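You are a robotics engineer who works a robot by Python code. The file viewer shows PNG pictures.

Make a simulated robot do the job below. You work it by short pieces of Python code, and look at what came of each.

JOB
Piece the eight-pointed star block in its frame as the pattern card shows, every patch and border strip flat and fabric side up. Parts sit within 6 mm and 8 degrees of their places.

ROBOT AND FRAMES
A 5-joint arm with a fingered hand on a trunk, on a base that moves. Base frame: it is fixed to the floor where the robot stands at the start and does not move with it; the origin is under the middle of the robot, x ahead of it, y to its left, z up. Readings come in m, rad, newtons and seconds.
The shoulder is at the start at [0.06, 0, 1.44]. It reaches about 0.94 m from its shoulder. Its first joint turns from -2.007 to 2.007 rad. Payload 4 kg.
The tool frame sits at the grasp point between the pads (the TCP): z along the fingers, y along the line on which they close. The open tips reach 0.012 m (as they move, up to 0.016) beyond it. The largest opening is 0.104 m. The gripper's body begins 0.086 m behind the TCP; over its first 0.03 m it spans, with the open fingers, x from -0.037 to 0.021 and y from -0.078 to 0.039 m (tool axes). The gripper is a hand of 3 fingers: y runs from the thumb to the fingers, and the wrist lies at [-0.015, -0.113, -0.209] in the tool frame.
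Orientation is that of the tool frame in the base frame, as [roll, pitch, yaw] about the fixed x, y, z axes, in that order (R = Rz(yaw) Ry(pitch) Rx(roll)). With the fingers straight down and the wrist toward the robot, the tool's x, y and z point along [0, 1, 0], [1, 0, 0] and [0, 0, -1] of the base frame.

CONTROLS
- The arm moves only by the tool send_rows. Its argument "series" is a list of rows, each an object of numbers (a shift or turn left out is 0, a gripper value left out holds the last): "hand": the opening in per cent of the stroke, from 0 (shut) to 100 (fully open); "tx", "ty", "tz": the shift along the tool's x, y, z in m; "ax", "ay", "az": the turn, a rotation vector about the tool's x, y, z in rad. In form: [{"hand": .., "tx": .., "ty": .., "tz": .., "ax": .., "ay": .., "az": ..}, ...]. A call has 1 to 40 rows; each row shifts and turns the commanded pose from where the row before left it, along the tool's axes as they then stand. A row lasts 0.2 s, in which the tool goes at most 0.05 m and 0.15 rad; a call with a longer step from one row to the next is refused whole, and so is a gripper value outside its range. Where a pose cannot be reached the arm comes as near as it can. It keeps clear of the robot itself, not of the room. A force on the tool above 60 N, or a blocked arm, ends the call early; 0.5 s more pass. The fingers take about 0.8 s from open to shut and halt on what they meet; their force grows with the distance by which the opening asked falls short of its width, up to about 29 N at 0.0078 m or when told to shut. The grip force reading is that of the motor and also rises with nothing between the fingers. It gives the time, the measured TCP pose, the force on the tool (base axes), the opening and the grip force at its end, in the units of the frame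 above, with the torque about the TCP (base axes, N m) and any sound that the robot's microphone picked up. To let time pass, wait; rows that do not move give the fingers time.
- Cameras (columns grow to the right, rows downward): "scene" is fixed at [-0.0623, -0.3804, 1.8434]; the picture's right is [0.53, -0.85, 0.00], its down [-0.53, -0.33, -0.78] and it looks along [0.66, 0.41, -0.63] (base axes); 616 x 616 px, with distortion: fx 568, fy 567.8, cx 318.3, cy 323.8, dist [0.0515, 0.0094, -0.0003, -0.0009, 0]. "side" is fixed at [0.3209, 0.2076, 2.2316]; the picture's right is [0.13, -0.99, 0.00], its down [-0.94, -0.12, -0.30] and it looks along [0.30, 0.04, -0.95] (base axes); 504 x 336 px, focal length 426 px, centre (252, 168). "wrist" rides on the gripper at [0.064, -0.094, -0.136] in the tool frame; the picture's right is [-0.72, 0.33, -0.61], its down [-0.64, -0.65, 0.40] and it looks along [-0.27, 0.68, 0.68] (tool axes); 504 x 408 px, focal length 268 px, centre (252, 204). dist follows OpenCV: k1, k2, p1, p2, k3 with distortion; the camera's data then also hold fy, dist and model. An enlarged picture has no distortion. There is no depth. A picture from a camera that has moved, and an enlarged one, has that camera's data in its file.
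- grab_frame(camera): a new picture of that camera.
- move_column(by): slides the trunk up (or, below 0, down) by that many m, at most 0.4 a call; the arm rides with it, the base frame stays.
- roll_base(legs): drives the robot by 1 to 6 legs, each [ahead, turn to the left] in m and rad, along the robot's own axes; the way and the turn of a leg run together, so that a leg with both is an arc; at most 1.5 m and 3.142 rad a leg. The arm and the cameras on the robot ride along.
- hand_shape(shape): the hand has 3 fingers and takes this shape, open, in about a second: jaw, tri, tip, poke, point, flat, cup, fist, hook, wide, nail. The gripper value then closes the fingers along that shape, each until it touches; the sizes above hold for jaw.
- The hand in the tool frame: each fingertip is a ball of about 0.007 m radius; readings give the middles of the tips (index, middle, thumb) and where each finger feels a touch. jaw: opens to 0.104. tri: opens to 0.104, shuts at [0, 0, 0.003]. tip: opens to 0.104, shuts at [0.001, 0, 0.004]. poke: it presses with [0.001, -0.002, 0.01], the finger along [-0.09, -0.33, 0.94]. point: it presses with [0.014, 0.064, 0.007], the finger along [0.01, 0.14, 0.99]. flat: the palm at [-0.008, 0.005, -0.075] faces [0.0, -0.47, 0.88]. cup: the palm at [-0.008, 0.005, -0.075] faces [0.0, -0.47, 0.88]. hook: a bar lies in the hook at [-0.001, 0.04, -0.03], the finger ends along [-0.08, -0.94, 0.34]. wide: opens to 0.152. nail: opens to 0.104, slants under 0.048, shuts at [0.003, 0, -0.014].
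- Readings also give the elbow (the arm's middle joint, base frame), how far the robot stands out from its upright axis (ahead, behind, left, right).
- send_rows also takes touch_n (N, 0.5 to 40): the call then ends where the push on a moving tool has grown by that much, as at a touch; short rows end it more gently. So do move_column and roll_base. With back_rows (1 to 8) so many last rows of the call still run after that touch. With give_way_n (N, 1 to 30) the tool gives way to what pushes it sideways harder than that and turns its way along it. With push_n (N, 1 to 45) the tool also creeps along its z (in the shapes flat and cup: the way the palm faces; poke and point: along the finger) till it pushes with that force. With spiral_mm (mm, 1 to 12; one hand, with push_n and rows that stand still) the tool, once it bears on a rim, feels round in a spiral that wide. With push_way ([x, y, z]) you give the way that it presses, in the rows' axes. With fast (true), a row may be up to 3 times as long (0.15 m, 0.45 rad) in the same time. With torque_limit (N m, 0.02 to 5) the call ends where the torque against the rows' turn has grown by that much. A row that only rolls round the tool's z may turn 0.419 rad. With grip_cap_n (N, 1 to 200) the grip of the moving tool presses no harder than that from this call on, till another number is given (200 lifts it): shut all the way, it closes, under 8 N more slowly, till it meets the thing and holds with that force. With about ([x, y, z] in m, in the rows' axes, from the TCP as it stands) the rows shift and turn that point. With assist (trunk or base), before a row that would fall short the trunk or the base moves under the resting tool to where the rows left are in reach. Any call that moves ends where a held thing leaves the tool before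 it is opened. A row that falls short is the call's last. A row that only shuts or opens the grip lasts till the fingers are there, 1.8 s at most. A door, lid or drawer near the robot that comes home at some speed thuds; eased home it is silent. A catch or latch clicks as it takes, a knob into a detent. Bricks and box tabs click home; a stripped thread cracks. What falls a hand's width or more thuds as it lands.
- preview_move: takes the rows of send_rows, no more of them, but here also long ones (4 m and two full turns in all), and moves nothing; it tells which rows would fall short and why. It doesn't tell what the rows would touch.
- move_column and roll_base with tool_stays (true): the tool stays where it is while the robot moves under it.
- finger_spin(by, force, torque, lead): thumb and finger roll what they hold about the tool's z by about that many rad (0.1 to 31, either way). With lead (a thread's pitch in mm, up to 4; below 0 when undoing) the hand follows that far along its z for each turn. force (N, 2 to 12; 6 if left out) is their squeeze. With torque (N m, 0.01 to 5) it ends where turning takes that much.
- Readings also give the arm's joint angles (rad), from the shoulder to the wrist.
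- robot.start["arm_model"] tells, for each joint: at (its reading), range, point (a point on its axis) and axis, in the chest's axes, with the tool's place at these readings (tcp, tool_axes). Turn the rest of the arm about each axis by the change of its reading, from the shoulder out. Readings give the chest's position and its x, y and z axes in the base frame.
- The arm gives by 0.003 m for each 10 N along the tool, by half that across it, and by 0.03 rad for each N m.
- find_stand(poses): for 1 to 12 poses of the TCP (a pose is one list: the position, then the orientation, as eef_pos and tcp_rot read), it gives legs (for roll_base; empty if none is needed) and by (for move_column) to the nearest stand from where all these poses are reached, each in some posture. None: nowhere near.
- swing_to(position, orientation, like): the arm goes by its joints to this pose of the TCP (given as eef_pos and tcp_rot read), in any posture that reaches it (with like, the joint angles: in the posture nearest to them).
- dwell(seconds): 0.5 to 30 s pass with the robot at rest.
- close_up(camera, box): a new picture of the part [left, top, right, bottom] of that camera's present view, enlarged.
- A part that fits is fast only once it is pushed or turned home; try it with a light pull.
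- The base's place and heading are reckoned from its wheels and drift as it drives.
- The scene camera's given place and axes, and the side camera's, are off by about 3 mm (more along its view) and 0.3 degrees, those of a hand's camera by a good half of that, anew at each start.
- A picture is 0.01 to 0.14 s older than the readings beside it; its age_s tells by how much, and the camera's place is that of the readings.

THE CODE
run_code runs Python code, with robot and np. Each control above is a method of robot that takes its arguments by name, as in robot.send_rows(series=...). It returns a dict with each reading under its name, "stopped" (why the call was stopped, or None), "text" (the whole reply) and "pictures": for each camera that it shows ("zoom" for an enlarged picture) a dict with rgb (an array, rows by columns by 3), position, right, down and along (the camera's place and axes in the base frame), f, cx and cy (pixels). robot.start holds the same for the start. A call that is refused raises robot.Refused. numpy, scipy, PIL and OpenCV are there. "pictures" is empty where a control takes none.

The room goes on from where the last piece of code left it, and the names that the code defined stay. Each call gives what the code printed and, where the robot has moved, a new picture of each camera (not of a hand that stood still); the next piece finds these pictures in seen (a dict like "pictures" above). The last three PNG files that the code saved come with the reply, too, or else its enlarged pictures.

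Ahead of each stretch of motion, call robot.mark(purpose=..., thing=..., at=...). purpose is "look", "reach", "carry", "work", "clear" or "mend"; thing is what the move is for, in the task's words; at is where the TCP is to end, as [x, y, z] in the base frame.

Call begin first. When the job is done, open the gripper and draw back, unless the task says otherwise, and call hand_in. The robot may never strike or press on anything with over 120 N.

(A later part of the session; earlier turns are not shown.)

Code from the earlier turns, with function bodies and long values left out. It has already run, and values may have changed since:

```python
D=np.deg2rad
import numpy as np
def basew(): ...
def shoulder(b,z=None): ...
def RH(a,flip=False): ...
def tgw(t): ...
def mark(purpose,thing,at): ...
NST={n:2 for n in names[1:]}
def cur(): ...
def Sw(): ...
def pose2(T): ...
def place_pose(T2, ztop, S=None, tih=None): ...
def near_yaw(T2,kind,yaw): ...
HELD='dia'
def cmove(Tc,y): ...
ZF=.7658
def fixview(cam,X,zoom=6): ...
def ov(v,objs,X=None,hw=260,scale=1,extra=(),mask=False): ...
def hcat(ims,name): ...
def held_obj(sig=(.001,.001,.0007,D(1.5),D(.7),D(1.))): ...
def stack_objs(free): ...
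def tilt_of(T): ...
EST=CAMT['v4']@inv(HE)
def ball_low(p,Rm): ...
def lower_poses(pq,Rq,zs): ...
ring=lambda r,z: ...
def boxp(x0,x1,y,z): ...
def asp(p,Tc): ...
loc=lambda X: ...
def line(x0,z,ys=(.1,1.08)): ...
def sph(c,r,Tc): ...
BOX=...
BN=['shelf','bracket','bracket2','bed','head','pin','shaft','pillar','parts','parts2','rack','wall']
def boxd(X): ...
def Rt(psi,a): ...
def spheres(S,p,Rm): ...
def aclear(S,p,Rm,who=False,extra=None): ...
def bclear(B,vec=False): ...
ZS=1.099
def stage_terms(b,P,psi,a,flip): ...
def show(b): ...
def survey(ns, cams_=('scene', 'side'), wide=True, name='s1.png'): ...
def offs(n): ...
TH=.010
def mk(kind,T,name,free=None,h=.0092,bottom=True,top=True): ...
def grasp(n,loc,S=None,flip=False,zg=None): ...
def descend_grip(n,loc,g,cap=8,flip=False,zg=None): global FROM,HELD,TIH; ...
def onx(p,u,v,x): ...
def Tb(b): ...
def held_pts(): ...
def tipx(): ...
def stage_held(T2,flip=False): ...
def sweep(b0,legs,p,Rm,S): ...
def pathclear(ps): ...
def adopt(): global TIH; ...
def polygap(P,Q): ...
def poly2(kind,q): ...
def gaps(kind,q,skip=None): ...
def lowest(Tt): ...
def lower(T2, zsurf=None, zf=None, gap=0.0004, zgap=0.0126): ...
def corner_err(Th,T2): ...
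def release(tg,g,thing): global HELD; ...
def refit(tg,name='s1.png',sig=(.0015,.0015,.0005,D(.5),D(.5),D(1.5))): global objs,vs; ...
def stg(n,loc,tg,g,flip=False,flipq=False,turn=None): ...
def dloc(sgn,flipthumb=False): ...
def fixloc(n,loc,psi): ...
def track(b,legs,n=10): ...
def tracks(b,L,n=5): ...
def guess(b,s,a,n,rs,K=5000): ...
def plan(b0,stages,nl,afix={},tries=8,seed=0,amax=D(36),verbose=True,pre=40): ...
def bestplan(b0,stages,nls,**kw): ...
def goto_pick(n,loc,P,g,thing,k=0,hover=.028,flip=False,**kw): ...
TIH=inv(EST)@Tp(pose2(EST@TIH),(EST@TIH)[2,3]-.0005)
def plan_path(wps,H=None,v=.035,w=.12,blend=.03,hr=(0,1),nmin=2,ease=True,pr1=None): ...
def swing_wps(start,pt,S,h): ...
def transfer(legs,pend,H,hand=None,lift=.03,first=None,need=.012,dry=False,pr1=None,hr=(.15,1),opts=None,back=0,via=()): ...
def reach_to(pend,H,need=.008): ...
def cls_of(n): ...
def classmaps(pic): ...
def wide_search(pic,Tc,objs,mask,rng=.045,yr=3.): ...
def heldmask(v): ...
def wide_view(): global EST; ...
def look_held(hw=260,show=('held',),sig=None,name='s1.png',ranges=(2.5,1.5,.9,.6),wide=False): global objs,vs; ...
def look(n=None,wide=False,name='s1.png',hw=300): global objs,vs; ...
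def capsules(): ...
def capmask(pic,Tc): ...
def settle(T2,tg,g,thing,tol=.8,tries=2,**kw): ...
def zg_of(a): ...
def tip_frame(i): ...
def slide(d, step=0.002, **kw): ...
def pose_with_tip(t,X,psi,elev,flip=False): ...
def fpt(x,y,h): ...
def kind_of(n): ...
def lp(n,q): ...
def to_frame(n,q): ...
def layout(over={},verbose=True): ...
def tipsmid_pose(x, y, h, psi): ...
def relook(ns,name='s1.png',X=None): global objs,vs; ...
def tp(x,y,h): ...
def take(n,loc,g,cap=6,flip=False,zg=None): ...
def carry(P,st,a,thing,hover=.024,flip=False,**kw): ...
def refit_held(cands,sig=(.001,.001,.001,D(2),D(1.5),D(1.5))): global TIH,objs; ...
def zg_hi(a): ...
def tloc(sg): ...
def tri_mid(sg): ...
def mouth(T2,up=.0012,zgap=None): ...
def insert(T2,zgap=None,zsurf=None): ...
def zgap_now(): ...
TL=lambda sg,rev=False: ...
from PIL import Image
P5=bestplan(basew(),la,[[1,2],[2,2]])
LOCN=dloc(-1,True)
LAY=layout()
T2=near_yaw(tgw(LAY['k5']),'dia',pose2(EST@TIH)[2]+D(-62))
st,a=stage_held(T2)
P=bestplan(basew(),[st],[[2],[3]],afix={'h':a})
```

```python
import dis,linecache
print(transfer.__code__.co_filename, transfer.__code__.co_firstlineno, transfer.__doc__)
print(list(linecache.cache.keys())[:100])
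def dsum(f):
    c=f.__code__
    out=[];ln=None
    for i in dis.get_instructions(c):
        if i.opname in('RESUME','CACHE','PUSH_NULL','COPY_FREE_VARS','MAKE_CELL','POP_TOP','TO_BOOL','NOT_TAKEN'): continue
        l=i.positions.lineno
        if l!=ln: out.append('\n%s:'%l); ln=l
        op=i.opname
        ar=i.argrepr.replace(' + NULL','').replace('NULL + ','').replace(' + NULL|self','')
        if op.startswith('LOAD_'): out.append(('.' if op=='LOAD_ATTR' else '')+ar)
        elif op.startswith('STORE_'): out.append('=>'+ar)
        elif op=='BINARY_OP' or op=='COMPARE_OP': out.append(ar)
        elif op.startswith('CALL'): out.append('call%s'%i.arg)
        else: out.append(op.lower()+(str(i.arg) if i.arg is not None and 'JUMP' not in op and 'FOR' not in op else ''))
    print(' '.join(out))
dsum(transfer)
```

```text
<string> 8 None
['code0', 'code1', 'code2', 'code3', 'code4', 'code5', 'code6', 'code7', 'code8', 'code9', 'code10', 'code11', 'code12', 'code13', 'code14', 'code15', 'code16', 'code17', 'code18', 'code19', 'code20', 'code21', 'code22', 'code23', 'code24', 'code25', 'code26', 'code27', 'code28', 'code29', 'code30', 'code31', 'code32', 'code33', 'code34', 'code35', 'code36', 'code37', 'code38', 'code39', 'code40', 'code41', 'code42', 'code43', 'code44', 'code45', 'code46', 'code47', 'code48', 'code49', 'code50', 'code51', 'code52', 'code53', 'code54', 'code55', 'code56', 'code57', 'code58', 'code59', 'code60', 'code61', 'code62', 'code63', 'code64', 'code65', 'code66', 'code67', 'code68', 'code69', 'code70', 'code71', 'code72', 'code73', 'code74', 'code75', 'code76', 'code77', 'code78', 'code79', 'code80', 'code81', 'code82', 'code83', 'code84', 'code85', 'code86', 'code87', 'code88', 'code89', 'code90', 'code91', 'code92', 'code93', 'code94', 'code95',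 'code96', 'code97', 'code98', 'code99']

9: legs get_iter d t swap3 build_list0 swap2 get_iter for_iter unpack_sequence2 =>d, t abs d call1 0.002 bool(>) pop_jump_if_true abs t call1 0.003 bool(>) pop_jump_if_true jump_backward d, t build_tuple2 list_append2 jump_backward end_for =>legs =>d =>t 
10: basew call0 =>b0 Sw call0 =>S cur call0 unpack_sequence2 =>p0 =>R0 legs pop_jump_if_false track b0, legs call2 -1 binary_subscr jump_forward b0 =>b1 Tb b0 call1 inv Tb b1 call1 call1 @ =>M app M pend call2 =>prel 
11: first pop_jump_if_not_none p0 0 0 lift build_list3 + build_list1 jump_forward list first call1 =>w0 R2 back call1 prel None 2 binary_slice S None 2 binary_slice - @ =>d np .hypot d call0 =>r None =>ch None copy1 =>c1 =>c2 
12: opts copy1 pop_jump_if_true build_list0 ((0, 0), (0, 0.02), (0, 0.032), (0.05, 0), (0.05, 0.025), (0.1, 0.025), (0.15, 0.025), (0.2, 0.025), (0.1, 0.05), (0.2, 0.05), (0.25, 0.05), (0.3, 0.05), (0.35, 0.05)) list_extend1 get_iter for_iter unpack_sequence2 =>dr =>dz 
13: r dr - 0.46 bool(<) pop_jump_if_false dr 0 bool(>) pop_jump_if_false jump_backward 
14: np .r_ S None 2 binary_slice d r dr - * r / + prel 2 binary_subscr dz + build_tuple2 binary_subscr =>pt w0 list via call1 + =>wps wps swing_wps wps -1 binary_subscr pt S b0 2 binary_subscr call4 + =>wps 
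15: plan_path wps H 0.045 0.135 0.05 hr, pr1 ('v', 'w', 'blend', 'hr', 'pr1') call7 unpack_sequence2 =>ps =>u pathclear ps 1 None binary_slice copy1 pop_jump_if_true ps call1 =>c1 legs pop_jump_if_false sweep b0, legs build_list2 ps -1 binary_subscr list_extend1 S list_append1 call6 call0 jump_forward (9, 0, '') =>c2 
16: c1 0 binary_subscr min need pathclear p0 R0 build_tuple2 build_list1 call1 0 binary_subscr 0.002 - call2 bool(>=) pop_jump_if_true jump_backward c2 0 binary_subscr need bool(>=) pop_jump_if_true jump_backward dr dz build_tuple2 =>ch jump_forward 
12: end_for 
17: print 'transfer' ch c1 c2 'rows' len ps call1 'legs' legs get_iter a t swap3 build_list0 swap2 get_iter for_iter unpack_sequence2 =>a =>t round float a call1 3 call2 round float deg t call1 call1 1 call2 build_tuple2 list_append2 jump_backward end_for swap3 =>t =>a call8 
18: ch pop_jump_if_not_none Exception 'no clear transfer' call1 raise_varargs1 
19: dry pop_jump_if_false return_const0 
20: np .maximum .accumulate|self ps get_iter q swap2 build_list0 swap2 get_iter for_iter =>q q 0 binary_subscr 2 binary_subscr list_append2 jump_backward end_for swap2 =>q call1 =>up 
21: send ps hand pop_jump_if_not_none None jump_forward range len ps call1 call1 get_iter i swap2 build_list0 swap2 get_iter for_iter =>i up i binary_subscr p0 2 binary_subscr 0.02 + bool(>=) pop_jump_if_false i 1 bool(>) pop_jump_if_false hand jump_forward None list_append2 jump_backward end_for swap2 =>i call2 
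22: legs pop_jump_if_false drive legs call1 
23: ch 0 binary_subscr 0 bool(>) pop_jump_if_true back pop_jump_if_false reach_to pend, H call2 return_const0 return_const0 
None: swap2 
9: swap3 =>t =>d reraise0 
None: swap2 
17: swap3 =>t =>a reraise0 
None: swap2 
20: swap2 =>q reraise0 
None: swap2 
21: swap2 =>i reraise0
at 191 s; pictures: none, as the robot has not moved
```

```python
import re,ast
def src(name):
    for i in range(99,-1,-1):
        k='code%d'%i
        if k in linecache.cache:
            txt=''.join(linecache.cache[k][2])
            if 'def %s('%name in txt:
                try:
                    for nd in ast.parse(txt).body:
                        if isinstance(nd,ast.FunctionDef) and nd.name==name: return '#%s\n'%k+ast.get_source_segment(txt,nd)
                except Exception as e: pass
    return name+' ?'
for n in ['transfer','sweep','pathclear','swing_wps','plan_path','reach_to','drive','send','move','aclear','spheres','stage_held','lower','lower_poses','place_pose','release','descend_grip','grasp','onman','RH','Hof','track','bclear']:
    print(src(n))
```

```text
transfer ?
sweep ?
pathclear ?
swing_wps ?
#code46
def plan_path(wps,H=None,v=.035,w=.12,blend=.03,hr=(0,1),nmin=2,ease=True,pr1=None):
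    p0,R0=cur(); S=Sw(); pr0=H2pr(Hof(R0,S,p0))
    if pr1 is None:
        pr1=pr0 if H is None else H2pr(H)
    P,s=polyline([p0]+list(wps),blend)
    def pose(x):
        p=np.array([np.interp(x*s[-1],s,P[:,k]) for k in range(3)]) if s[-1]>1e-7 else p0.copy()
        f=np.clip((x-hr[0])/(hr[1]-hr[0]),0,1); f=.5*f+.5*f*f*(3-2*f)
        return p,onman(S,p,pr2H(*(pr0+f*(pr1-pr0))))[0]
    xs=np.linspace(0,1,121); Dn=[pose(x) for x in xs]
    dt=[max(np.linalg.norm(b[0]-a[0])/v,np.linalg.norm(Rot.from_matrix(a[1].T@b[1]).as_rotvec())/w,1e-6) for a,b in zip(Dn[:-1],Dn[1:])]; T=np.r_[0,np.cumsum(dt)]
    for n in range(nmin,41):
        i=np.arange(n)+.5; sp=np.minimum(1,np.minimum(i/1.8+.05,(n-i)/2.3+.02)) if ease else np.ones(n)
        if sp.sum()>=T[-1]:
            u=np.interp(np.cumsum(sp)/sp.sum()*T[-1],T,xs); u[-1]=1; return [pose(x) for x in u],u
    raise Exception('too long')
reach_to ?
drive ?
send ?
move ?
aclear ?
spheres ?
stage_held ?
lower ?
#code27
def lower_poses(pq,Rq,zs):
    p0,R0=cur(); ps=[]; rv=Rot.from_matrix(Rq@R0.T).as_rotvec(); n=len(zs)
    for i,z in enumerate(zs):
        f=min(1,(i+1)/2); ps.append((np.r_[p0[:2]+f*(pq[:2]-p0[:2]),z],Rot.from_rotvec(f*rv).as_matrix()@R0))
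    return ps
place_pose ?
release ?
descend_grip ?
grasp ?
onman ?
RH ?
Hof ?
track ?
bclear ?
at 191 s; pictures: none, as the robot has not moved
```

```python
for n in ['plan','stage_terms','bestplan','guess','show','layout','gaps','look_held','look','survey','refit','grip','tips_at','ballclear','ball_low','pose_with_tip','tipsmid_pose','tp','fpt','tip_frame']:
    print(src(n))
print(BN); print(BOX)
```

```text
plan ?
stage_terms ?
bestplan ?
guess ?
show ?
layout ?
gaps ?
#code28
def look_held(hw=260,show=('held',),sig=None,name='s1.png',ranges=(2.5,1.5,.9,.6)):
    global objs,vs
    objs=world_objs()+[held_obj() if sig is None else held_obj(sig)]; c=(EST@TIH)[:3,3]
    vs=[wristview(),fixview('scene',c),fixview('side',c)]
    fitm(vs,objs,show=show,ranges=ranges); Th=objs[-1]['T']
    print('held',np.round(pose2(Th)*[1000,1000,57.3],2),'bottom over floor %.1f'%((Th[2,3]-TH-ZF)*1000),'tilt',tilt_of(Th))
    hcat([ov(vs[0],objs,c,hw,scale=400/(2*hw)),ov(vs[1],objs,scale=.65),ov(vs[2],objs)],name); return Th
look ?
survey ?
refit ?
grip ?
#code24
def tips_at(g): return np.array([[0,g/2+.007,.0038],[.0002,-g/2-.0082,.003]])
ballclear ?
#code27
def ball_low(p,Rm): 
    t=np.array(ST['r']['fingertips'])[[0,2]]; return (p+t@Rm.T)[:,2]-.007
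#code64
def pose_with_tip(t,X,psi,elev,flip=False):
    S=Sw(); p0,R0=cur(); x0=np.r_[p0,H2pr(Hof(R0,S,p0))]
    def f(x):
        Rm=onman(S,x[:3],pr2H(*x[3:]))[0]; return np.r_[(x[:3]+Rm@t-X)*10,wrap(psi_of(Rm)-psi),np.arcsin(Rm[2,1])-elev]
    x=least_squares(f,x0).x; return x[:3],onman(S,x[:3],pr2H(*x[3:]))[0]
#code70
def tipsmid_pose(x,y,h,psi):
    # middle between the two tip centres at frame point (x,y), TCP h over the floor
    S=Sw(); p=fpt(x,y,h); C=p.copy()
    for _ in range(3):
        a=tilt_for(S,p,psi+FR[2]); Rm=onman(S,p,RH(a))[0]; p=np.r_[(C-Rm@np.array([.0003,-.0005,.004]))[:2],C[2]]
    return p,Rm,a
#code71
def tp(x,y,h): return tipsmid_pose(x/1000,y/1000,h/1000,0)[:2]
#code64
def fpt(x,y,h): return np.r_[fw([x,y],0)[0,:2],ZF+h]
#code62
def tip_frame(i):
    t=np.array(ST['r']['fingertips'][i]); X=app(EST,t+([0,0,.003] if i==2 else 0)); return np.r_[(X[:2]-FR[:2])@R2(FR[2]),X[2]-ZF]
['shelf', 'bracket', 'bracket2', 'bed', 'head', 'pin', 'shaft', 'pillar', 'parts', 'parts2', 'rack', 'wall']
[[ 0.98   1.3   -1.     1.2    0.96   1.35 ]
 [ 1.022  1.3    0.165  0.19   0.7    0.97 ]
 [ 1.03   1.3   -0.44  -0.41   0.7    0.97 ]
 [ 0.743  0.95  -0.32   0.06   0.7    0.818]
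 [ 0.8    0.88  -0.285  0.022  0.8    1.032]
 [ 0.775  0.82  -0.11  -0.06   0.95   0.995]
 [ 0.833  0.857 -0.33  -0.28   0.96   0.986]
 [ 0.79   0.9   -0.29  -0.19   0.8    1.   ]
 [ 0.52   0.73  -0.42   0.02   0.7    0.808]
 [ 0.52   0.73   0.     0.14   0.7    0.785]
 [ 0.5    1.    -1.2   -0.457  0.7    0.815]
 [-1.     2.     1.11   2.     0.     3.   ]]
at 191 s; pictures: none, as the robot has not moved
```

```python
P=bestplan(basew(),[st],[[2]],afix={'h':a})
for bk in [30,45,60,75]:
    for op in [(0,0.0),(0,.02),(0,.035)]:
        try:
            print(bk,op,end=' '); transfer(P['legs'][0],st[0]+[0,0,.024],RH(a,False),lift=.04,dry=True,back=D(bk),opts=[op])
        except Exception as e: pass
for f in [reach_to,swing_wps,sweep,pathclear]: dsum(f)
```

```text
[2] cost 1.74 a {'h': -30} [(-0.15, 66), (1.0, -36)] -> (0.24 0.70 h70) al-33 r0.33
30 (0, 0.0) transfer None (-0.059, 3, 'head') (-0.019, 14, 'bed') rows 19 legs [(-0.148, 66.2), (0.999, -36.1)]
30 (0, 0.02) transfer None (-0.059, 3, 'head') (-0.007, 17, 'bed') rows 19 legs [(-0.148, 66.2), (0.999, -36.1)]
30 (0, 0.035) transfer None (-0.06, 3, 'head') (0.007, 17, 'bed') rows 19 legs [(-0.148, 66.2), (0.999, -36.1)]
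45 (0, 0.0) transfer None (-0.041, 7, 'head') (-0.028, 17, 'bed') rows 17 legs [(-0.148, 66.2), (0.999, -36.1)]
45 (0, 0.02) transfer None (-0.041, 7, 'head') (-0.018, 5, 'pillar') rows 17 legs [(-0.148, 66.2), (0.999, -36.1)]
45 (0, 0.035) transfer None (-0.041, 7, 'head') (-0.018, 5, 'pillar') rows 17 legs [(-0.148, 66.2), (0.999, -36.1)]
60 (0, 0.0) transfer None (-0.028, 5, 'head') (-0.028, 17, 'bed') rows 14 legs [(-0.148, 66.2), (0.999, -36.1)]
60 (0, 0.02) transfer None (-0.028, 5, 'head') (-0.013, 5, 'head') rows 14 legs [(-0.148, 66.2), (0.999, -36.1)]
60 (0, 0.035) transfer None (-0.028, 5, 'head') (-0.013, 5, 'head') rows 14 legs [(-0.148, 66.2), (0.999, -36.1)]
75 (0, 0.0) transfer None (-0.028, 17, 'bed') (-0.028, 17, 'bed') rows 11 legs [(-0.148, 66.2), (0.999, -36.1)]
75 (0, 0.02) transfer None (-0.014, 14, 'head') (-0.019, 5, 'wall') rows 11 legs [(-0.148, 66.2), (0.999, -36.1)]
75 (0, 0.035) transfer None (-0.027, 16, 'head') (-0.019, 5, 'wall') rows 11 legs [(-0.148, 66.2), (0.999, -36.1)]

25: cur call0 unpack_sequence2 =>p0, _ swing_wps p0, pend Sw call0 basew call0 2 binary_subscr call4 =>wps 
26: p0 2 binary_subscr pend 2 binary_subscr - 0.004 bool(>) pop_jump_if_false len wps call1 1 bool(==) pop_jump_if_false np .r_ pend None 2 binary_slice p0 None 2 binary_slice pend None 2 binary_slice - 0.3 * + pend 2 binary_subscr p0 2 binary_subscr pend 2 binary_subscr - 0.4 * + build_tuple2 binary_subscr pend build_list2 =>wps 
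27: plan_path wps, H 0.04 0.05 ('v', 'blend') call4 unpack_sequence2 =>ps, u pathclear ps call1 =>c print 'reach' c call2 
28: c 0 binary_subscr need bool(<) pop_jump_if_false Exception 'reach not clear' call1 raise_varargs1 
29: send ps call1 return_const0

3: start None 2 binary_slice S None 2 binary_slice - pt None 2 binary_slice S None 2 binary_slice - =>u1, u0 np .arctan2|self u0 1 binary_subscr u0 0 binary_subscr call2 np .arctan2|self u1 1 binary_subscr u1 0 binary_subscr call2 =>a1, a0 h wrap a0, h - call1 + =>a0, h wrap a1, h - call1 + =>a1 int abs a1, a0 - call1 0.45 / call1 =>k build_list0 =>out 
4: np .hypot u0 call0 np .hypot u1 call0 =>r1, r0 abs a1, a0 - call1 1.6 bool(<) pop_jump_if_false max 0.43 min r0, r1 call2 0.92 * call2 jump_forward 0.44 =>rm 
5: np .arange|self 1 k 1 + call2 k 1 + / get_iter for_iter =>f 
6: rm, r0 rm - 1 f - 3 ** * + r1, rm - f 3 ** * + =>rr, a0 f, a1 a0 - * + =>an, out .append|self np .r_ S None 2 binary_slice rr np .array|self np .cos|self an call1 np .sin|self an call1 build_list2 call1 * + max start 2 binary_subscr pt 2 binary_subscr call2 build_tuple2 binary_subscr call1 jump_backward 
5: end_for 
7: out, pt build_list1 + return_value

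12: (9, 0, '') =>worst 
13: track b0, legs 12 call3 get_iter for_iter =>b 
14: Tb b call1 inv Tb b0 call1 call1 @ =>M aclear app M, S call2 app M, p call2 M None 3 build_slice2 None 3 build_slice2 build_tuple2 binary_subscr Rm @ True tipx call0 call5 =>c min worst, c call2 =>worst jump_backward 
13: end_for 
15: worst return_value

17: Sw call0 =>S min S build_tuple1 <code object <genexpr> at 0x7fde94ad0030, file "<string>", line 17> make_function set_function_attribute8 ps get_iter call0 call1 return_value
at 191 s; pictures: none, as the robot has not moved
```

```python
def midpt(b,rel,r,z):
    S=shoulder(b,ZS); return np.r_[S[:2]+r*np.array([np.cos(b[2]+rel),np.sin(b[2]+rel)]),z]
legs=[tuple(l) for l in P['legs'][0]]
b1=track(basew(),legs[:1])[-1]; print(b1)
for rel in [-15,-30,-45,-60]:
    for r in [.36,.44]:
        try:
            print(rel,r,end=' '); transfer(legs[:1],midpt(b1,D(rel),r,.835),RH(a,False),lift=.04,dry=True,opts=[(0,0)])
        except Exception as e: pass
```

```text
[ 0.2226 -0.2808  1.8692]
-15 0.36 transfer None (0.005, 16, 'bed') (0.02, 16, 'parts') rows 13 legs [(-0.148, 66.2)]
-15 0.44 transfer None (0.002, 16, 'bed') (0.035, 16, 'parts2') rows 11 legs [(-0.148, 66.2)]
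-30 0.36 transfer None (-0.004, 16, 'bed') (0.012, 16, 'parts') rows 14 legs [(-0.148, 66.2)]
-30 0.44 transfer None (-0.022, 16, 'head') (0.002, 16, 'bed') rows 12 legs [(-0.148, 66.2)]
-45 0.36 transfer None (-0.022, 16, 'head') (0.012, 16, 'parts') rows 15 legs [(-0.148, 66.2)]
-45 0.44 transfer None (-0.023, 16, 'head') (0.002, 17, 'bed') rows 14 legs [(-0.148, 66.2)]
-60 0.36 transfer None (-0.033, 7, 'head') (0.012, 16, 'parts') rows 17 legs [(-0.148, 66.2)]
-60 0.44 transfer None (-0.034, 5, 'head') (0.002, 17, 'bed') rows 16 legs [(-0.148, 66.2)]
at 191 s; pictures: none, as the robot has not moved
```

```python
for z in [.86,.88]:
  for rel in [-5,-15,-25,-35]:
    for r in [.34,.40]:
        try:
            print(z,rel,r,end=' '); transfer(legs[:1],midpt(b1,D(rel),r,z),RH(a,False),lift=.04,dry=True,opts=[(0,0)])
        except Exception as e: pass
```

```text
0.86 -5 0.34 transfer (0, 0) (0.029, 2, 'shelf') (0.06, 16, 'parts2') rows 13 legs [(-0.148, 66.2)]
0.86 -5 0.4 transfer (0, 0) (0.028, 2, 'shelf') (0.06, 16, 'parts2') rows 12 legs [(-0.148, 66.2)]
0.86 -15 0.34 transfer (0, 0) (0.017, 16, 'bed') (0.038, 16, 'parts') rows 13 legs [(-0.148, 66.2)]
0.86 -15 0.4 transfer (0, 0) (0.02, 16, 'bed') (0.052, 16, 'parts') rows 12 legs [(-0.148, 66.2)]
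0.86 -25 0.34 transfer (0, 0) (0.012, 16, 'bed') (0.037, 16, 'parts') rows 14 legs [(-0.148, 66.2)]
0.86 -25 0.4 transfer None (0.011, 16, 'head') (0.037, 16, 'parts') rows 12 legs [(-0.148, 66.2)]
0.86 -35 0.34 transfer None (-0.001, 16, 'head') (0.037, 16, 'parts') rows 14 legs [(-0.148, 66.2)]
0.86 -35 0.4 transfer None (-0.019, 16, 'head') (0.037, 16, 'parts') rows 13 legs [(-0.148, 66.2)]
0.88 -5 0.34 transfer (0, 0) (0.026, 2, 'shelf') (0.079, 15, 'parts') rows 14 legs [(-0.148, 66.2)]
0.88 -5 0.4 transfer (0, 0) (0.027, 2, 'shelf') (0.08, 16, 'parts2') rows 12 legs [(-0.148, 66.2)]
0.88 -15 0.34 transfer (0, 0) (0.027, 2, 'shelf') (0.058, 16, 'parts') rows 13 legs [(-0.148, 66.2)]
0.88 -15 0.4 transfer (0, 0) (0.026, 2, 'shelf') (0.068, 16, 'parts') rows 12 legs [(-0.148, 66.2)]
0.88 -25 0.34 transfer (0, 0) (0.016, 16, 'head') (0.057, 16, 'parts') rows 14 legs [(-0.148, 66.2)]
0.88 -25 0.4 transfer None (0.009, 16, 'head') (0.057, 16, 'parts') rows 13 legs [(-0.148, 66.2)]
0.88 -35 0.34 transfer None (-0.001, 16, 'head') (0.057, 16, 'parts') rows 14 legs [(-0.148, 66.2)]
0.88 -35 0.4 transfer None (-0.019, 16, 'head') (0.057, 16, 'parts') rows 13 legs [(-0.148, 66.2)]
at 191 s; pictures: none, as the robot has not moved
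```

```python
mark('carry','navy diamond',st[0])
transfer(legs[:1],midpt(b1,D(-8),.36,.865),RH(a,False),lift=.04,opts=[(0,0)])
transfer(legs[1:],st[0]+[0,0,.024],RH(a,False),first=[],dry=True,opts=[(0,0),(0,.02),(0,.035),(0,.05),(0,.06)])
Image.fromarray(np.zeros((8,8,3),np.uint8)).save('s.png')
```

```text
transfer (0, 0) (0.027, 2, 'shelf') (0.065, 16, 'parts2') rows 13 legs [(-0.148, 66.2)]
PREVIEW would fall short: row 11, 12, 13 (row 11: joint 3 at its end (1 is at the shoulder); short by 0.012 m and 0.0 rad; the last pose is in reach with the trunk moved by 0.15 m; with assist the robot looks for a place from which the rows are in reach)
fingertips at the last pose, as now bent (base frame): [[0.604, 0.126, 0.864], [0.574, 0.107, 0.917], [0.584, 0.078, 0.864]]
Traceback (most recent call last):
  File "code106", line 3, in <module>
    transfer(legs[:1],midpt(b1,D(-8),.36,.865),RH(a,False),lift=.04,opts=[(0,0)])
    ~~~~~~~~^^^^^^^^^^^^^^^^^^^^^^^^^^^^^^^^^^^^^^^^^^^^^^^^^^^^^^^^^^^^^^^^^^^^^
Exception: falls short
at 191 s; pictures: scene, wrist, side
```

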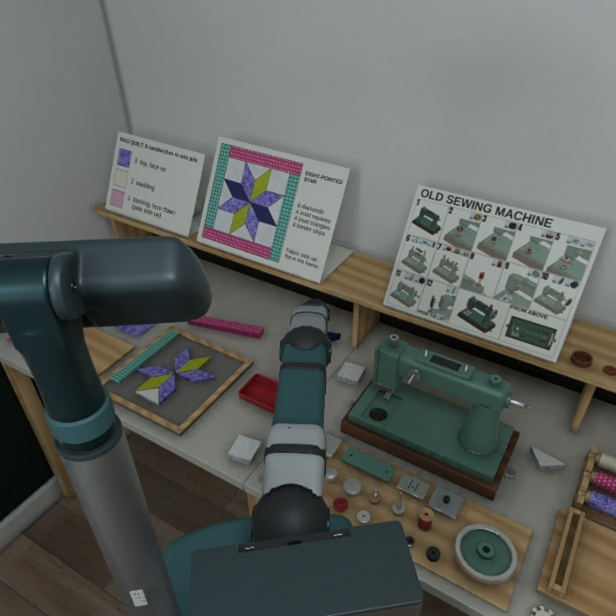

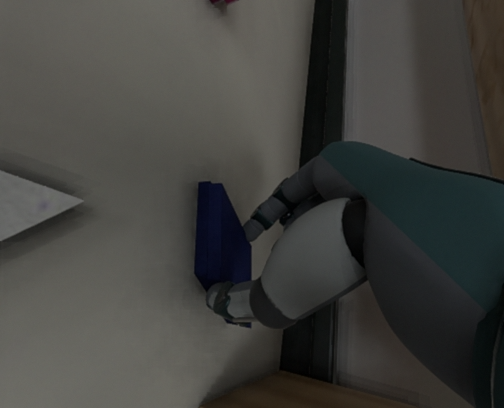

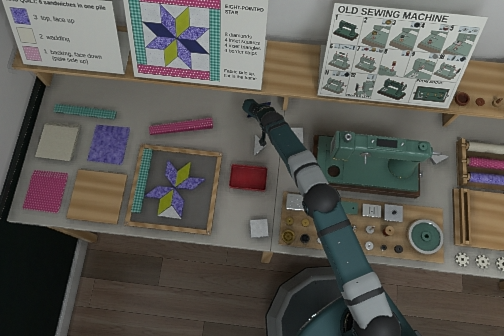

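```python
mark('carry','navy diamond',st[0])
transfer(legs[:1],midpt(b1,D(-8),.44,.865),RH(a,False),lift=.04,opts=[(0,0)],need=.02)
try: transfer(legs[1:],st[0]+[0,0,.024],RH(a,False),first=[],dry=True,opts=[(0,0),(0,.02),(0,.035),(0,.05),(0,.06)])
except Exception as e: print(e)
Image.fromarray(np.zeros((8,8,3),np.uint8)).save('s.png')
```

```text
transfer (0, 0) (0.027, 2, 'shelf') (0.065, 16, 'parts2') rows 11 legs [(-0.148, 66.2)]
t 194.8 p [0.6763 0.1328 0.8664] gap 0.0352 grip 6.1 F [-0.5, 1.5, -0.7] err mm [0.7 1.  1.4] deg [-0.08  0.14 -0.02] | touch: [[-0.0012, 0.0197, 0.004], -, [-0.0001, -0.0208, 0.0021]]
t 198.1 p [0.1424 0.2193 0.8657] gap 0.0369 grip 5.7 F [0.4, -0.6, 0.0] | touch: [[-0.0004, 0.0192, 0.0033], -, [-0.001, -0.0221, 0.0019]]
base [ 0.2215 -0.2775] 106.3
list index out of range
at 198 s; pictures: scene, wrist, side, s.png
```

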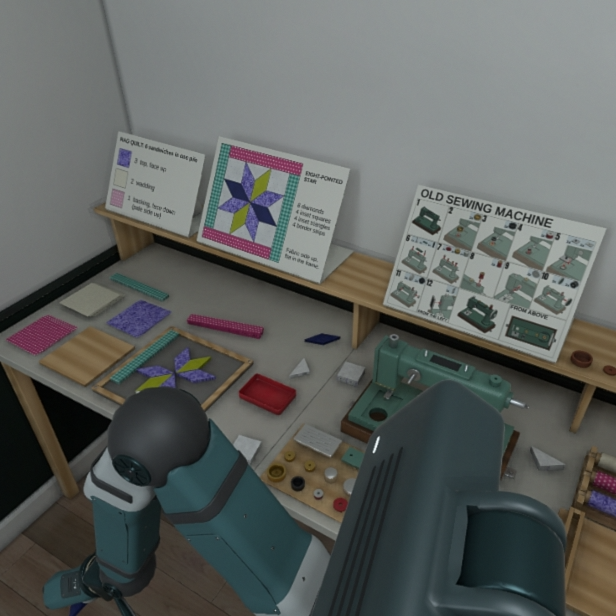

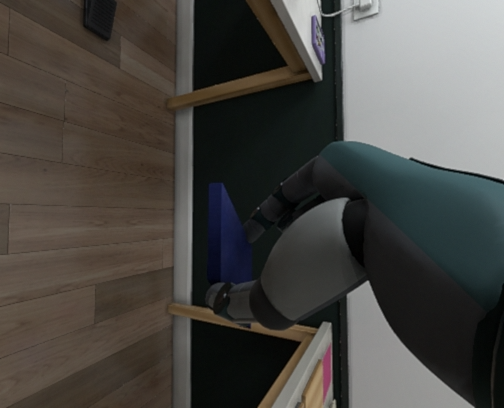

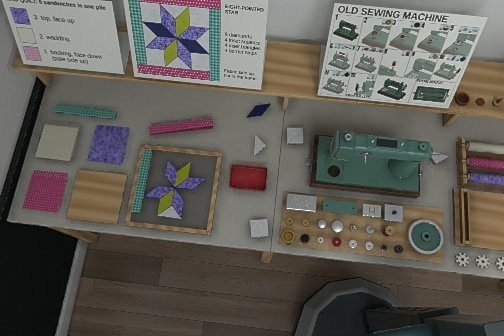

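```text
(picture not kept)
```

```python
survey(['n','t1'])
P=bestplan(basew(),[st],[[1]],afix={'h':a})
for bk in [0,15,30,45]:
    try: transfer(P['legs'][0],st[0]+[0,0,.024],RH(a,False),first=[cur()[0]+[0,0,.0005]],dry=True,back=D(bk),opts=[(0,0),(0,.02),(0,.035),(0,.05),(0,.06)])
    except Exception as e: print(e)
```

```text
n d [ 0.07  0.24  0.    0.    0.   -0.15] sd [0.09 0.09 0.   0.   0.   0.1 ] n [36, 36]
n [1.0135 0.2757] -51.29
   t1 d [-0.13 -0.18  0.    0.    0.    0.05] sd [0.08 0.05 0.   0.   0.   0.12] n [26, 27]
t1 [0.8739 0.2589] -86.52
[1] no plan
Traceback (most recent call last):
  File "code108", line 3, in <module>
    P=bestplan(basew(),[st],[[1]],afix={'h':a})
ValueError: min() iterable argument is empty
at 198 s; pictures: s1.png
```

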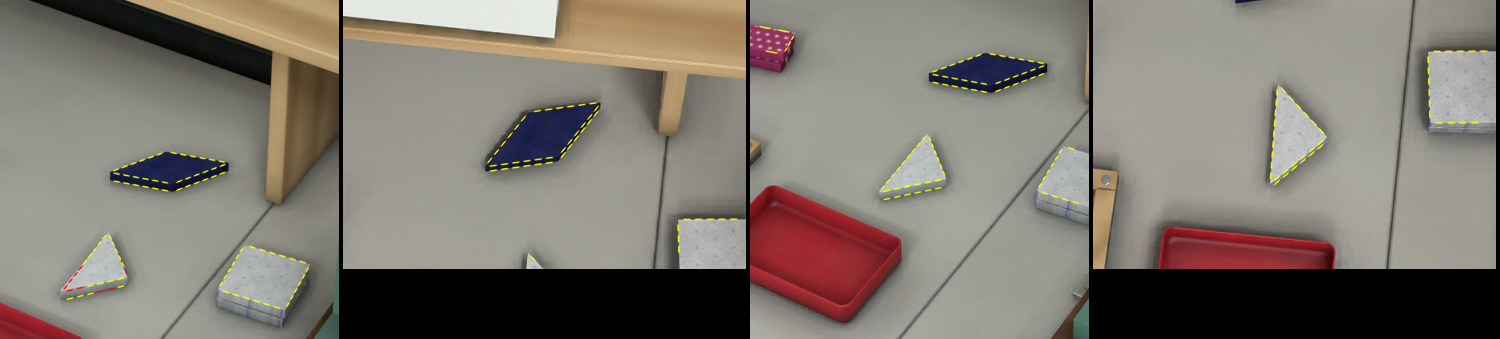

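```python
print(basew(),bclear(basew(),True).ravel()[:4])
P=bestplan(basew(),[st],[[2]],afix={'h':a})
for bk in [0,15,30,45]:
    try: transfer(P['legs'][0],st[0]+[0,0,.024],RH(a,False),first=[cur()[0]+[0,0,.0005]],dry=True,back=D(bk),opts=[(0,0),(0,.02),(0,.035),(0,.05),(0,.06)])
    except Exception as e: print(e)
dsum(plan); dsum(stage_terms); dsum(bclear)
```

```text
[ 0.2215 -0.2775  1.8555] [0.2077 1.0596 1.0926 0.049 ]
[2] cost 1.34 a {'h': -30} [(0.39, -13), (0.61, -22)] -> (0.24 0.70 h70) al-33 r0.34
transfer (0, 0.035) (0.017, 17, 'parts') (0.017, 16, 'parts') rows 19 legs [(0.392, -12.9), (0.605, -22.5)]
transfer (0, 0.035) (0.017, 17, 'parts') (0.017, 16, 'parts') rows 17 legs [(0.392, -12.9), (0.605, -22.5)]
transfer (0, 0.035) (0.017, 21, 'parts') (0.017, 16, 'parts') rows 14 legs [(0.392, -12.9), (0.605, -22.5)]
transfer (0, 0.02) (0.025, 17, 'parts2') (0.025, 16, 'parts2') rows 12 legs [(0.392, -12.9), (0.605, -22.5)]

19: sorted stages get_iter s swap2 build_set0 swap2 get_iter for_iter =>s, s 2 binary_subscr set_add2 jump_backward end_for swap2 =>s set afix call1 - call1 =>gs sum nl call1 =>N np .random .RandomState|self seed call1 =>rs build_map0 =>cache 
20: N afix gs build_tuple3 <code object un at 0x7fde94ba6100, file "<string>", line 20> make_function set_function_attribute8 =>un 
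22: b0 cache nl stages un build_tuple5 <code object ev at 0x55885a893c50, file "<string>", line 22> make_function set_function_attribute8 =>ev 
32: gs un build_tuple2 <code object cost at 0x7fde9ea31890, file "<string>", line 32> make_function set_function_attribute8 =>cost 
34: build_list0 =>X0 
35: range pre call1 get_iter extended_arg1 for_iter =>t 
36: dict afix call1 =>A, A .update|self gs get_iter g swap2 build_map0 swap2 get_iter for_iter =>g, g rs .uniform|self amax unary_negative amax call2 map_add2 jump_backward end_for swap2 =>g call1 b0 =>b np .zeros|self (0, 2) call1 build_list1 =>Ls 
37: zip stages nl call2 get_iter for_iter unpack_sequence2 =>s =>n 
38: n pop_jump_if_true jump_backward guess b s, A s 2 binary_subscr binary_subscr n rs 2500 call6 unpack_sequence3 =>L =>b =>c Ls .append|self L call1 jump_backward 
37: end_for 
39: np .r_ np .vstack|self Ls call1 .ravel|self call0 gs get_iter g swap2 build_list0 swap2 get_iter for_iter =>g, A g binary_subscr list_append2 jump_backward end_for swap2 =>g build_tuple2 binary_subscr =>x ev x call1 unpack_sequence3 =>E =>I =>B X0 .append|self cost x call1 8 np .abs|self E call1 .sum|self call0 np .maximum|self I unary_negative 0 call2 .sum|self call0 + * + x build_tuple2 call1 extended_arg1 jump_backward 
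35: end_for 
40: X0 .sort|self <code object <lambda> at 0x7fde98bc7830, file "<string>", line 40> make_function ('key',) call1 None =>best 
41: X0 None tries binary_slice get_iter extended_arg1 for_iter unpack_sequence2 =>_ =>x0 
42: minimize cost x0 'SLSQP' (-1.4, 1.4) (-3, 3) build_list2 N * amax unary_negative amax build_tuple2 build_list1 len gs call1 * + dict 'eq' ev build_tuple1 <code object <lambda> at 0x7fde98bab960, file "<string>", line 42> make_function set_function_attribute8 ('type', 'fun') call2 dict 'ineq' ev build_tuple1 <code object <lambda> at 0x7fde98babb40, file "<string>", line 42> make_function set_function_attribute8 ('type', 'fun') call2 build_list2 dict 60 0.0001 ('maxiter', 'ftol') call2 ('method', 'bounds', 'constraints', 'options') call6 =>so 
44: ev so .x call1 unpack_sequence3 =>E =>I =>B 
45: np .abs|self E call1 .max|self call0 0.0005 bool(<) pop_jump_if_true jump_backward I .min|self call0 -0.002 bool(>) pop_jump_if_true jump_backward best pop_jump_if_none so .fun best 'cost' binary_subscr bool(<) pop_jump_if_true jump_backward 
46: un so .x call1 unpack_sequence2 =>L =>A dict so .fun np .split|self L np .cumsum|self nl call1 None -1 binary_slice call2 A B ('cost', 'legs', 'A', 'B') call4 =>best extended_arg1 jump_backward 
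41: end_for 
47: best pop_jump_if_none best 'cost' copy2 copy2 binary_subscr 0.1 N * += swap3 swap2 => 
48: verbose pop_jump_if_false show best call1 
49: best return_value 
None: swap2 
19: swap2 =>s reraise0 
None: swap2 
36: swap2 =>g reraise0 
None: swap2 
39: swap2 =>g reraise0 
None: push_exc_info 
43: Exception check_exc_match pop_jump_if_false pop_except extended_arg1 jump_backward reraise0 
None: copy3 pop_except reraise1

34: np .array|self b 0 binary_subscr 0.06 np .cos|self b 2 binary_subscr call1 * + b 1 binary_subscr 0.06 np .sin|self b 2 binary_subscr call1 * + ZS build_list3 call1 =>S Rt psi, a call2 =>Rm, P Rm WT @ + =>w, psi delta a call1 + flip pop_jump_if_false np .pi jump_forward 0 + =>al, w S - =>d 
35: d 0 binary_subscr np .cos|self al call1 * d 1 binary_subscr np .sin|self al call1 * + =>r, d 0 binary_subscr unary_negative np .sin|self al call1 * d 1 binary_subscr np .cos|self al call1 * + =>eq 
36: np .r_ r, flip pop_jump_if_false 0.36 jump_forward 0.29 - flip pop_jump_if_false 0.63 jump_forward 0.672 np .hypot|self r, d 2 binary_subscr call2 - 1.82 abs wrap al, b 2 binary_subscr - call1 call1 - 0.2 * aclear S, P Rm call3 None 8 binary_slice 0.014 - aclear S, P build_list0 (0, 0, 0.025) list_extend1 + Rm call3 None 8 binary_slice 0.012 - build_tuple5 binary_subscr =>ineq 
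37: eq, ineq al, r build_tuple4 return_value

24: np .atleast_2d|self B call1 =>B np .cos|self B None None build_slice2 2 build_tuple2 binary_subscr call1 np .sin|self B None None build_slice2 2 build_tuple2 binary_subscr call1 =>s, c build_list0 =>out 
25: LEGS get_iter for_iter =>L 
26: L 0 binary_subscr B None None build_slice2 0 build_tuple2 binary_subscr - L 1 binary_subscr B None None build_slice2 1 build_tuple2 binary_subscr - =>dy, dx c, dx * s, dy * + s unary_negative dx * c, dy * + =>ly, lx 
27: out .append|self np .minimum|self np .hypot|self dx, dy call2 0.288 - np .hypot|self np .maximum|self abs lx call1 0.12 - 0 call2 np .maximum|self abs ly call1 0.328 - 0 call2 call2 call2 0.028 - call1 jump_backward 
25: end_for 
28: out .append|self YWALL 0.019 B None None build_slice2 0 build_tuple2 binary_subscr 0.06 - * + B None None build_slice2 1 build_tuple2 binary_subscr - np .maximum|self 0.288 abs s call1 0.12 * abs c call1 0.328 * + call2 - call1 
29: 0.497 0.019 B None None build_slice2 1 build_tuple2 binary_subscr 0.17 - * - =>edge 
30: out .append|self edge 0.02 - B None None build_slice2 0 build_tuple2 binary_subscr - np .maximum|self -0.03 c * -0.27 c * call2 - 0.145 abs s call1 * - call1 out .append|self XMAX MARG + B None None build_slice2 0 build_tuple2 binary_subscr - call1 out .append|self B None None build_slice2 0 build_tuple2 binary_subscr 0.1 + MARG + call1 
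31: vec pop_jump_if_false np .array|self out call1 return_value np .min|self out 0 call2 return_value
at 198 s; pictures: none, as the robot has not moved
```

```python
Th=carry(P,st,a,'navy diamond',first=[cur()[0]+[0,0,.0005]],opts=[(0,.042)])
```

```text
transfer (0, 0.042) (0.024, 17, 'parts') (0.024, 16, 'parts') rows 19 legs [(0.392, -12.9), (0.605, -22.5)]
t 202.4 p [ 0.6896 -0.2182  0.8459] gap 0.0360 grip 6.7 F [0.9, 0.5, 0.3] err mm [ 0.  -1.6 -0.9] deg [ 0.14 -0.12 -0.06] | touch: [[-0.0002, 0.0201, 0.0047], -, [0.0006, -0.0212, 0.0033]]
t 208.1 p [0.6455 0.4753 0.8468] gap 0.0367 grip 5.9 F [-0.8, 0.9, 0.2] | touch: [[0.0, 0.0204, 0.0044], -, [0.0003, -0.021, 0.0032]]
base [0.227  0.6896] 71.9
wide [-3.  11.2] -0.2 score 218 of 976 pts
cam d [ 1.68  0.3  -1.16 -0.15  0.03 -0.22] sd [0.21 0.26 0.21 0.05 0.04 0.06] n 222 mad 0.24
W [14.  -2.9] 0.0 dz -1.5 mean -1.4
cam d [-0.25 -0.18 -0.05 -0.01 -0.02  0.06] sd [0.08 0.11 0.12 0.03 0.02 0.03] n 235 mad 0.24
   held d [-0.16 -0.37  0.85  0.05 -0.61  0.34] sd [0.11 0.13 0.09 0.16 0.25 0.14] n [16, 18, 15]
held [ 642.38  483.31 -111.79] bottom over floor 68.3 tilt [-0.27  0.11]
W [14.4 -3.7] 0.07 dz -1.5 mean -1.4
target [ 652.1049  480.1678 -111.9639] tilt needed [ 0.5023 -0.3261] in hand [-0.0015 -0.0012  0.003 ] base [0.2269 0.7035 1.2502] [0.3024 0.1605 0.1117 0.1118]
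at 208 s; pictures: scene, wrist, side, s1.png
```

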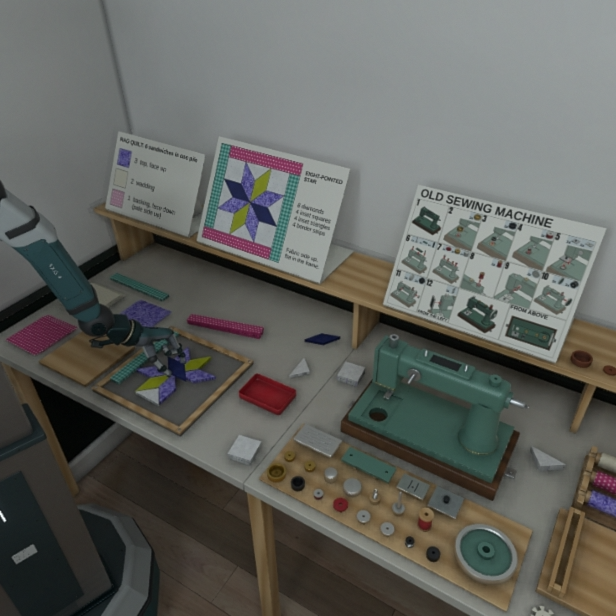

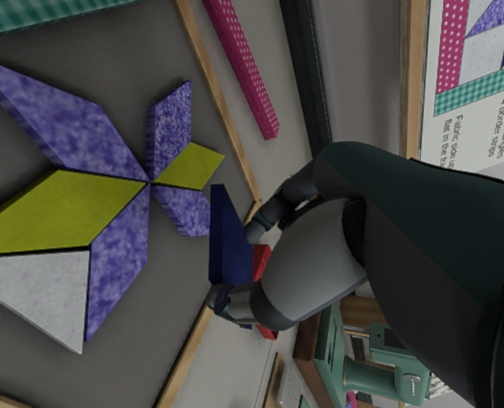

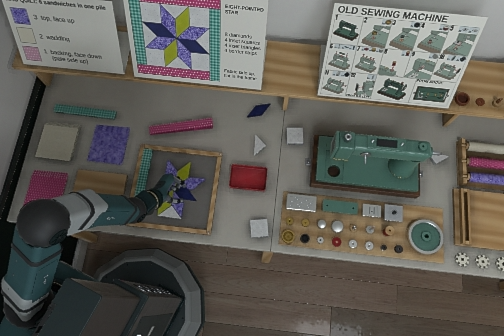

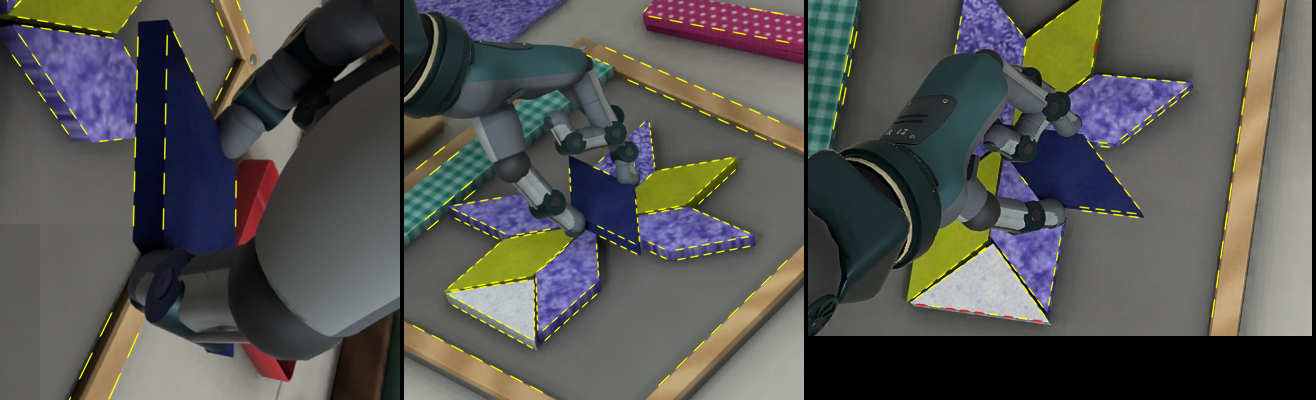

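```python
pq,Rq,_=place_pose(T2,ZF+TH)[:3]
print(pq, 'cam',pq+Rq@np.array([.064,-.094,-.136]), aclear(Sw(),pq,Rq,True,tipx()))
dsum(lower)
```

```text
[0.6533 0.483  0.7776] cam [0.5586 0.6061 0.8631] (0.288, 16, 'parts2')

6: zsurf pop_jump_if_not_none ZF jump_forward zsurf =>zsurf, zf pop_jump_if_not_none ZF jump_forward zf =>zf 
7: place_pose T2, zf TH + call2 unpack_sequence3 =>pq, Rq =>tl max zsurf, zgap + pq 2 binary_subscr - zf, gap + lowest T4 Rq, pq call2 TIH @ call1 - call2 =>dz, pq 0 0 dz build_list3 + =>pq print 'tilt' np .round|self tl 2 call2 'tile ends %.1f mm up' dz 1000 * % call3 
8: cur call0 unpack_sequence2 =>p0, R0 Rot .from_matrix|self Rq, R0 .T @ call1 .as_rotvec|self call0 =>rv, p0 2 binary_subscr pq 2 binary_subscr - =>h np .linalg .norm|self pq None 2 binary_slice p0 None 2 binary_slice - call1 =>lat 
9: h 0.008 bool(>) pop_jump_if_false 
10: max int np .ceil|self lat 0.008 / call1 call1 int np .ceil|self np .linalg .norm|self rv call1 0.05 / call1 call1 1 call3 =>n0 list np .linspace|self 0 0.3 n0 1 + call3 1 None binary_slice call1 build_list0 (0.6, 0.85, 0.96, 1) list_extend1 + =>fz list np .linspace|self 0 0.9 n0 1 + call3 1 None binary_slice call1 1 build_list1 4 * + =>fl jump_forward 
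11: 0.5 1 build_list2 =>fz 0.6 1 build_list2 =>fl 
12: send zip fz fl call2 get_iter z l swap3 build_list0 swap2 get_iter for_iter unpack_sequence2 =>z =>l np .r_ p0 None 2 binary_slice l pq None 2 binary_slice p0 None 2 binary_slice - * + p0 2 binary_subscr z h * - build_tuple2 binary_subscr Rot .from_rotvec|self l rv * call1 .as_matrix|self call0 R0 @ build_tuple2 list_append2 jump_backward end_for swap3 =>l =>z call1 return_value 
None: swap2 
12: swap3 =>l =>z reraise0
at 208 s; pictures: none, as the robot has not moved
```

```python
T2b=T2+np.r_[.0004*EST[:2,1]/np.linalg.norm(EST[:2,1]),0]
Th=mouth(T2b,up=.004,zgap=.017)
```

```text
tilt [ 0.52 -0.34] tile ends 5.2 mm up
t 209.6 p [0.6557 0.4828 0.7947] gap 0.0367 grip 5.9 F [0.8, 0.0, 0.2] err mm [ 2.  -0.2  1.9] deg [0.21 0.17 0.05] | touch: [[-0.0009, 0.02, 0.0048], -, [-0.0003, -0.0211, 0.0038]]
cam d [-0.33  0.06  0.41 -0.    0.1  -0.01] sd [0.08 0.09 0.11 0.03 0.02 0.03] n 220 mad 0.29
   held d [-0.41  0.37  0.29  0.1   0.27 -0.21] sd [0.11 0.12 0.09 0.15 0.24 0.13] n [17, 18, 15]
held [ 651.89  480.54 -112.18] bottom over floor 16.0 tilt [ 0.06 -0.65]
W [13.8 -2.8] 0.07 dz -2.3 mean -1.5
corner err 0.93 {'k4': 1.88, 'k0': 2.2, 'k2': 1.71, 'k7': 3.16, 'k6': 2.25} lowest corner over tops 5.4 TCP over tops 17.5
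at 210 s; pictures: scene, wrist, side, s1.png
```

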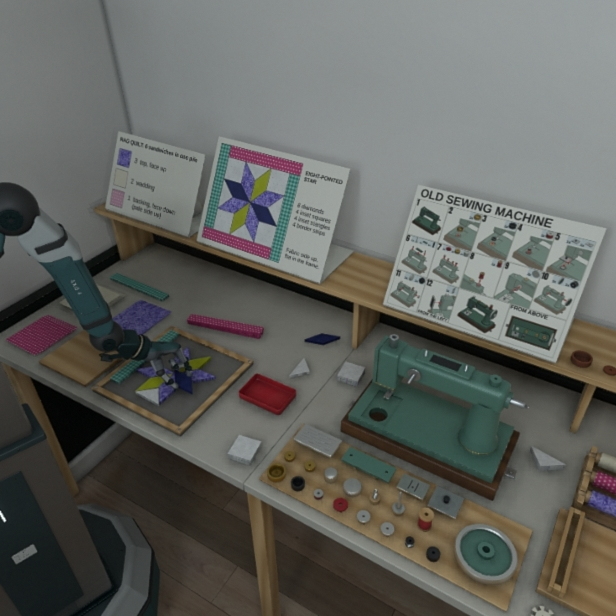

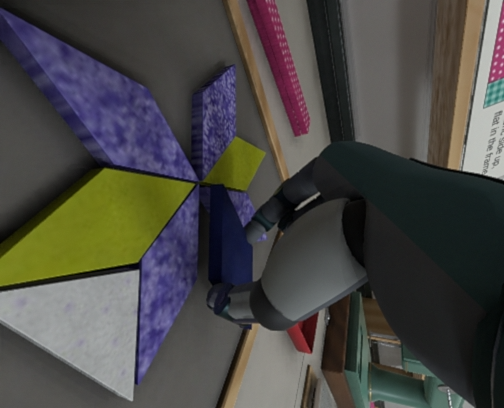

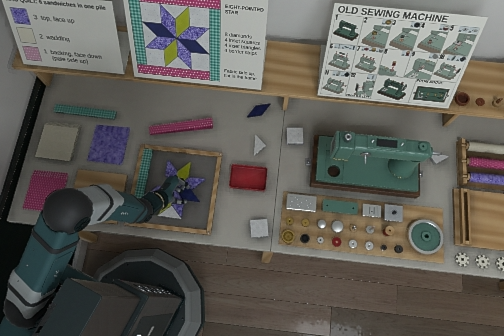

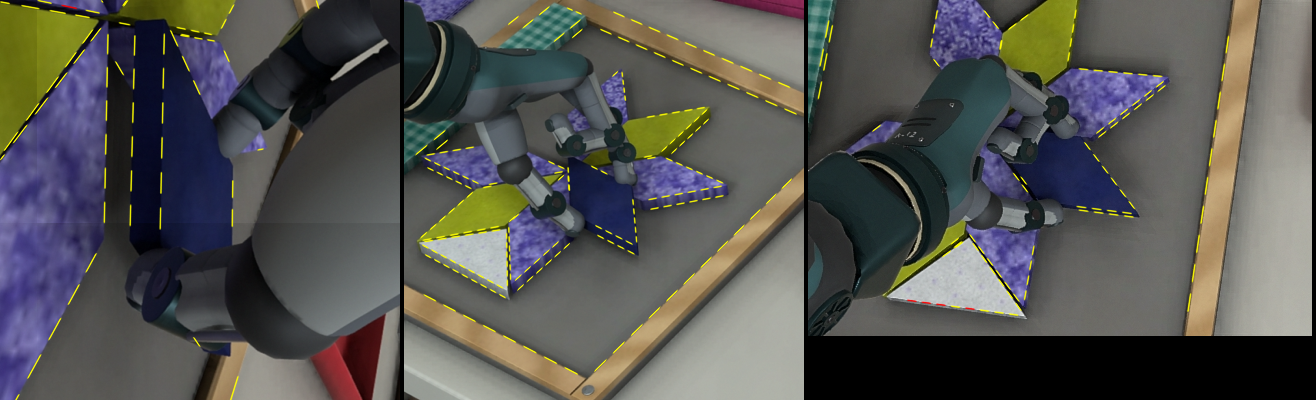

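```python
Th=insert(T2b)
gp=gaps(HELD,pose2(Th))
if min(gp.values())>0.9:
    release('k5',.049,'navy diamond')
```

```text
tilt [ 0.3 -0.2] tile ends 12.1 mm up
t 210.4 p [0.655  0.4828 0.791 ] gap 0.0367 grip 6.1 F [-0.5, -0.2, -0.2] err mm [1.  0.2 1.6] deg [ 0.13 -0.11  0.13] | touch: [[-0.001, 0.0205, 0.0042], -, [-0.0003, -0.021, 0.003]]
cam d [ 0.03 -0.11  0.11 -0.02 -0.06 -0.13] sd [0.07 0.09 0.1  0.03 0.02 0.03] n 220 mad 0.28
   held d [ 0.21 -0.08 -0.12 -0.22  0.12 -0.26] sd [0.11 0.12 0.09 0.15 0.23 0.13] n [18, 18, 15]
held [ 652.69  479.75 -112.34] bottom over floor 12.4 tilt [-0.15 -0.08]
W [12.6 -2.1] -0.05 dz -1.7 mean -1.5
corner err 0.76 {'k4': 2.99, 'k0': 1.26, 'k2': 2.96, 'k7': 2.24, 'k6': 1.32} lowest corner over tops 2.3 TCP over tops 14.1
t 211.5 p [0.6548 0.4822 0.7909] gap 0.0487 grip 0.0 F [-0.4, 0.4, 0.6] err mm [ 0.7 -0.1  1. ] deg [0.13 0.06 0.12]
tips [-0.0004, 0.0307, 0.0038] [-0.0001, -0.0317, 0.002]
cam d [-0.03  0.02 -0.05  0.01  0.01  0.02] sd [0.07 0.09 0.1  0.03 0.02 0.03] n 235 mad 0.30
   k5 d [ 0.11  0.46 -0.11  0.26 -0.18  0.25] sd [0.09 0.1  0.08 0.14 0.2  0.11] n [12, 23, 13]
W [12.8 -2.3] -0.02 dz -1.7 mean -1.6
k5 off [ 0.24 -0.71 -0.66] z -0.1 tilt [-0.17 -0.26] {'k4': 2.78, 'k0': 1.37, 'k2': 2.49, 'k7': 2.32, 'k6': 1.42}
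at 212 s; pictures: scene, wrist, side, s1.png
```

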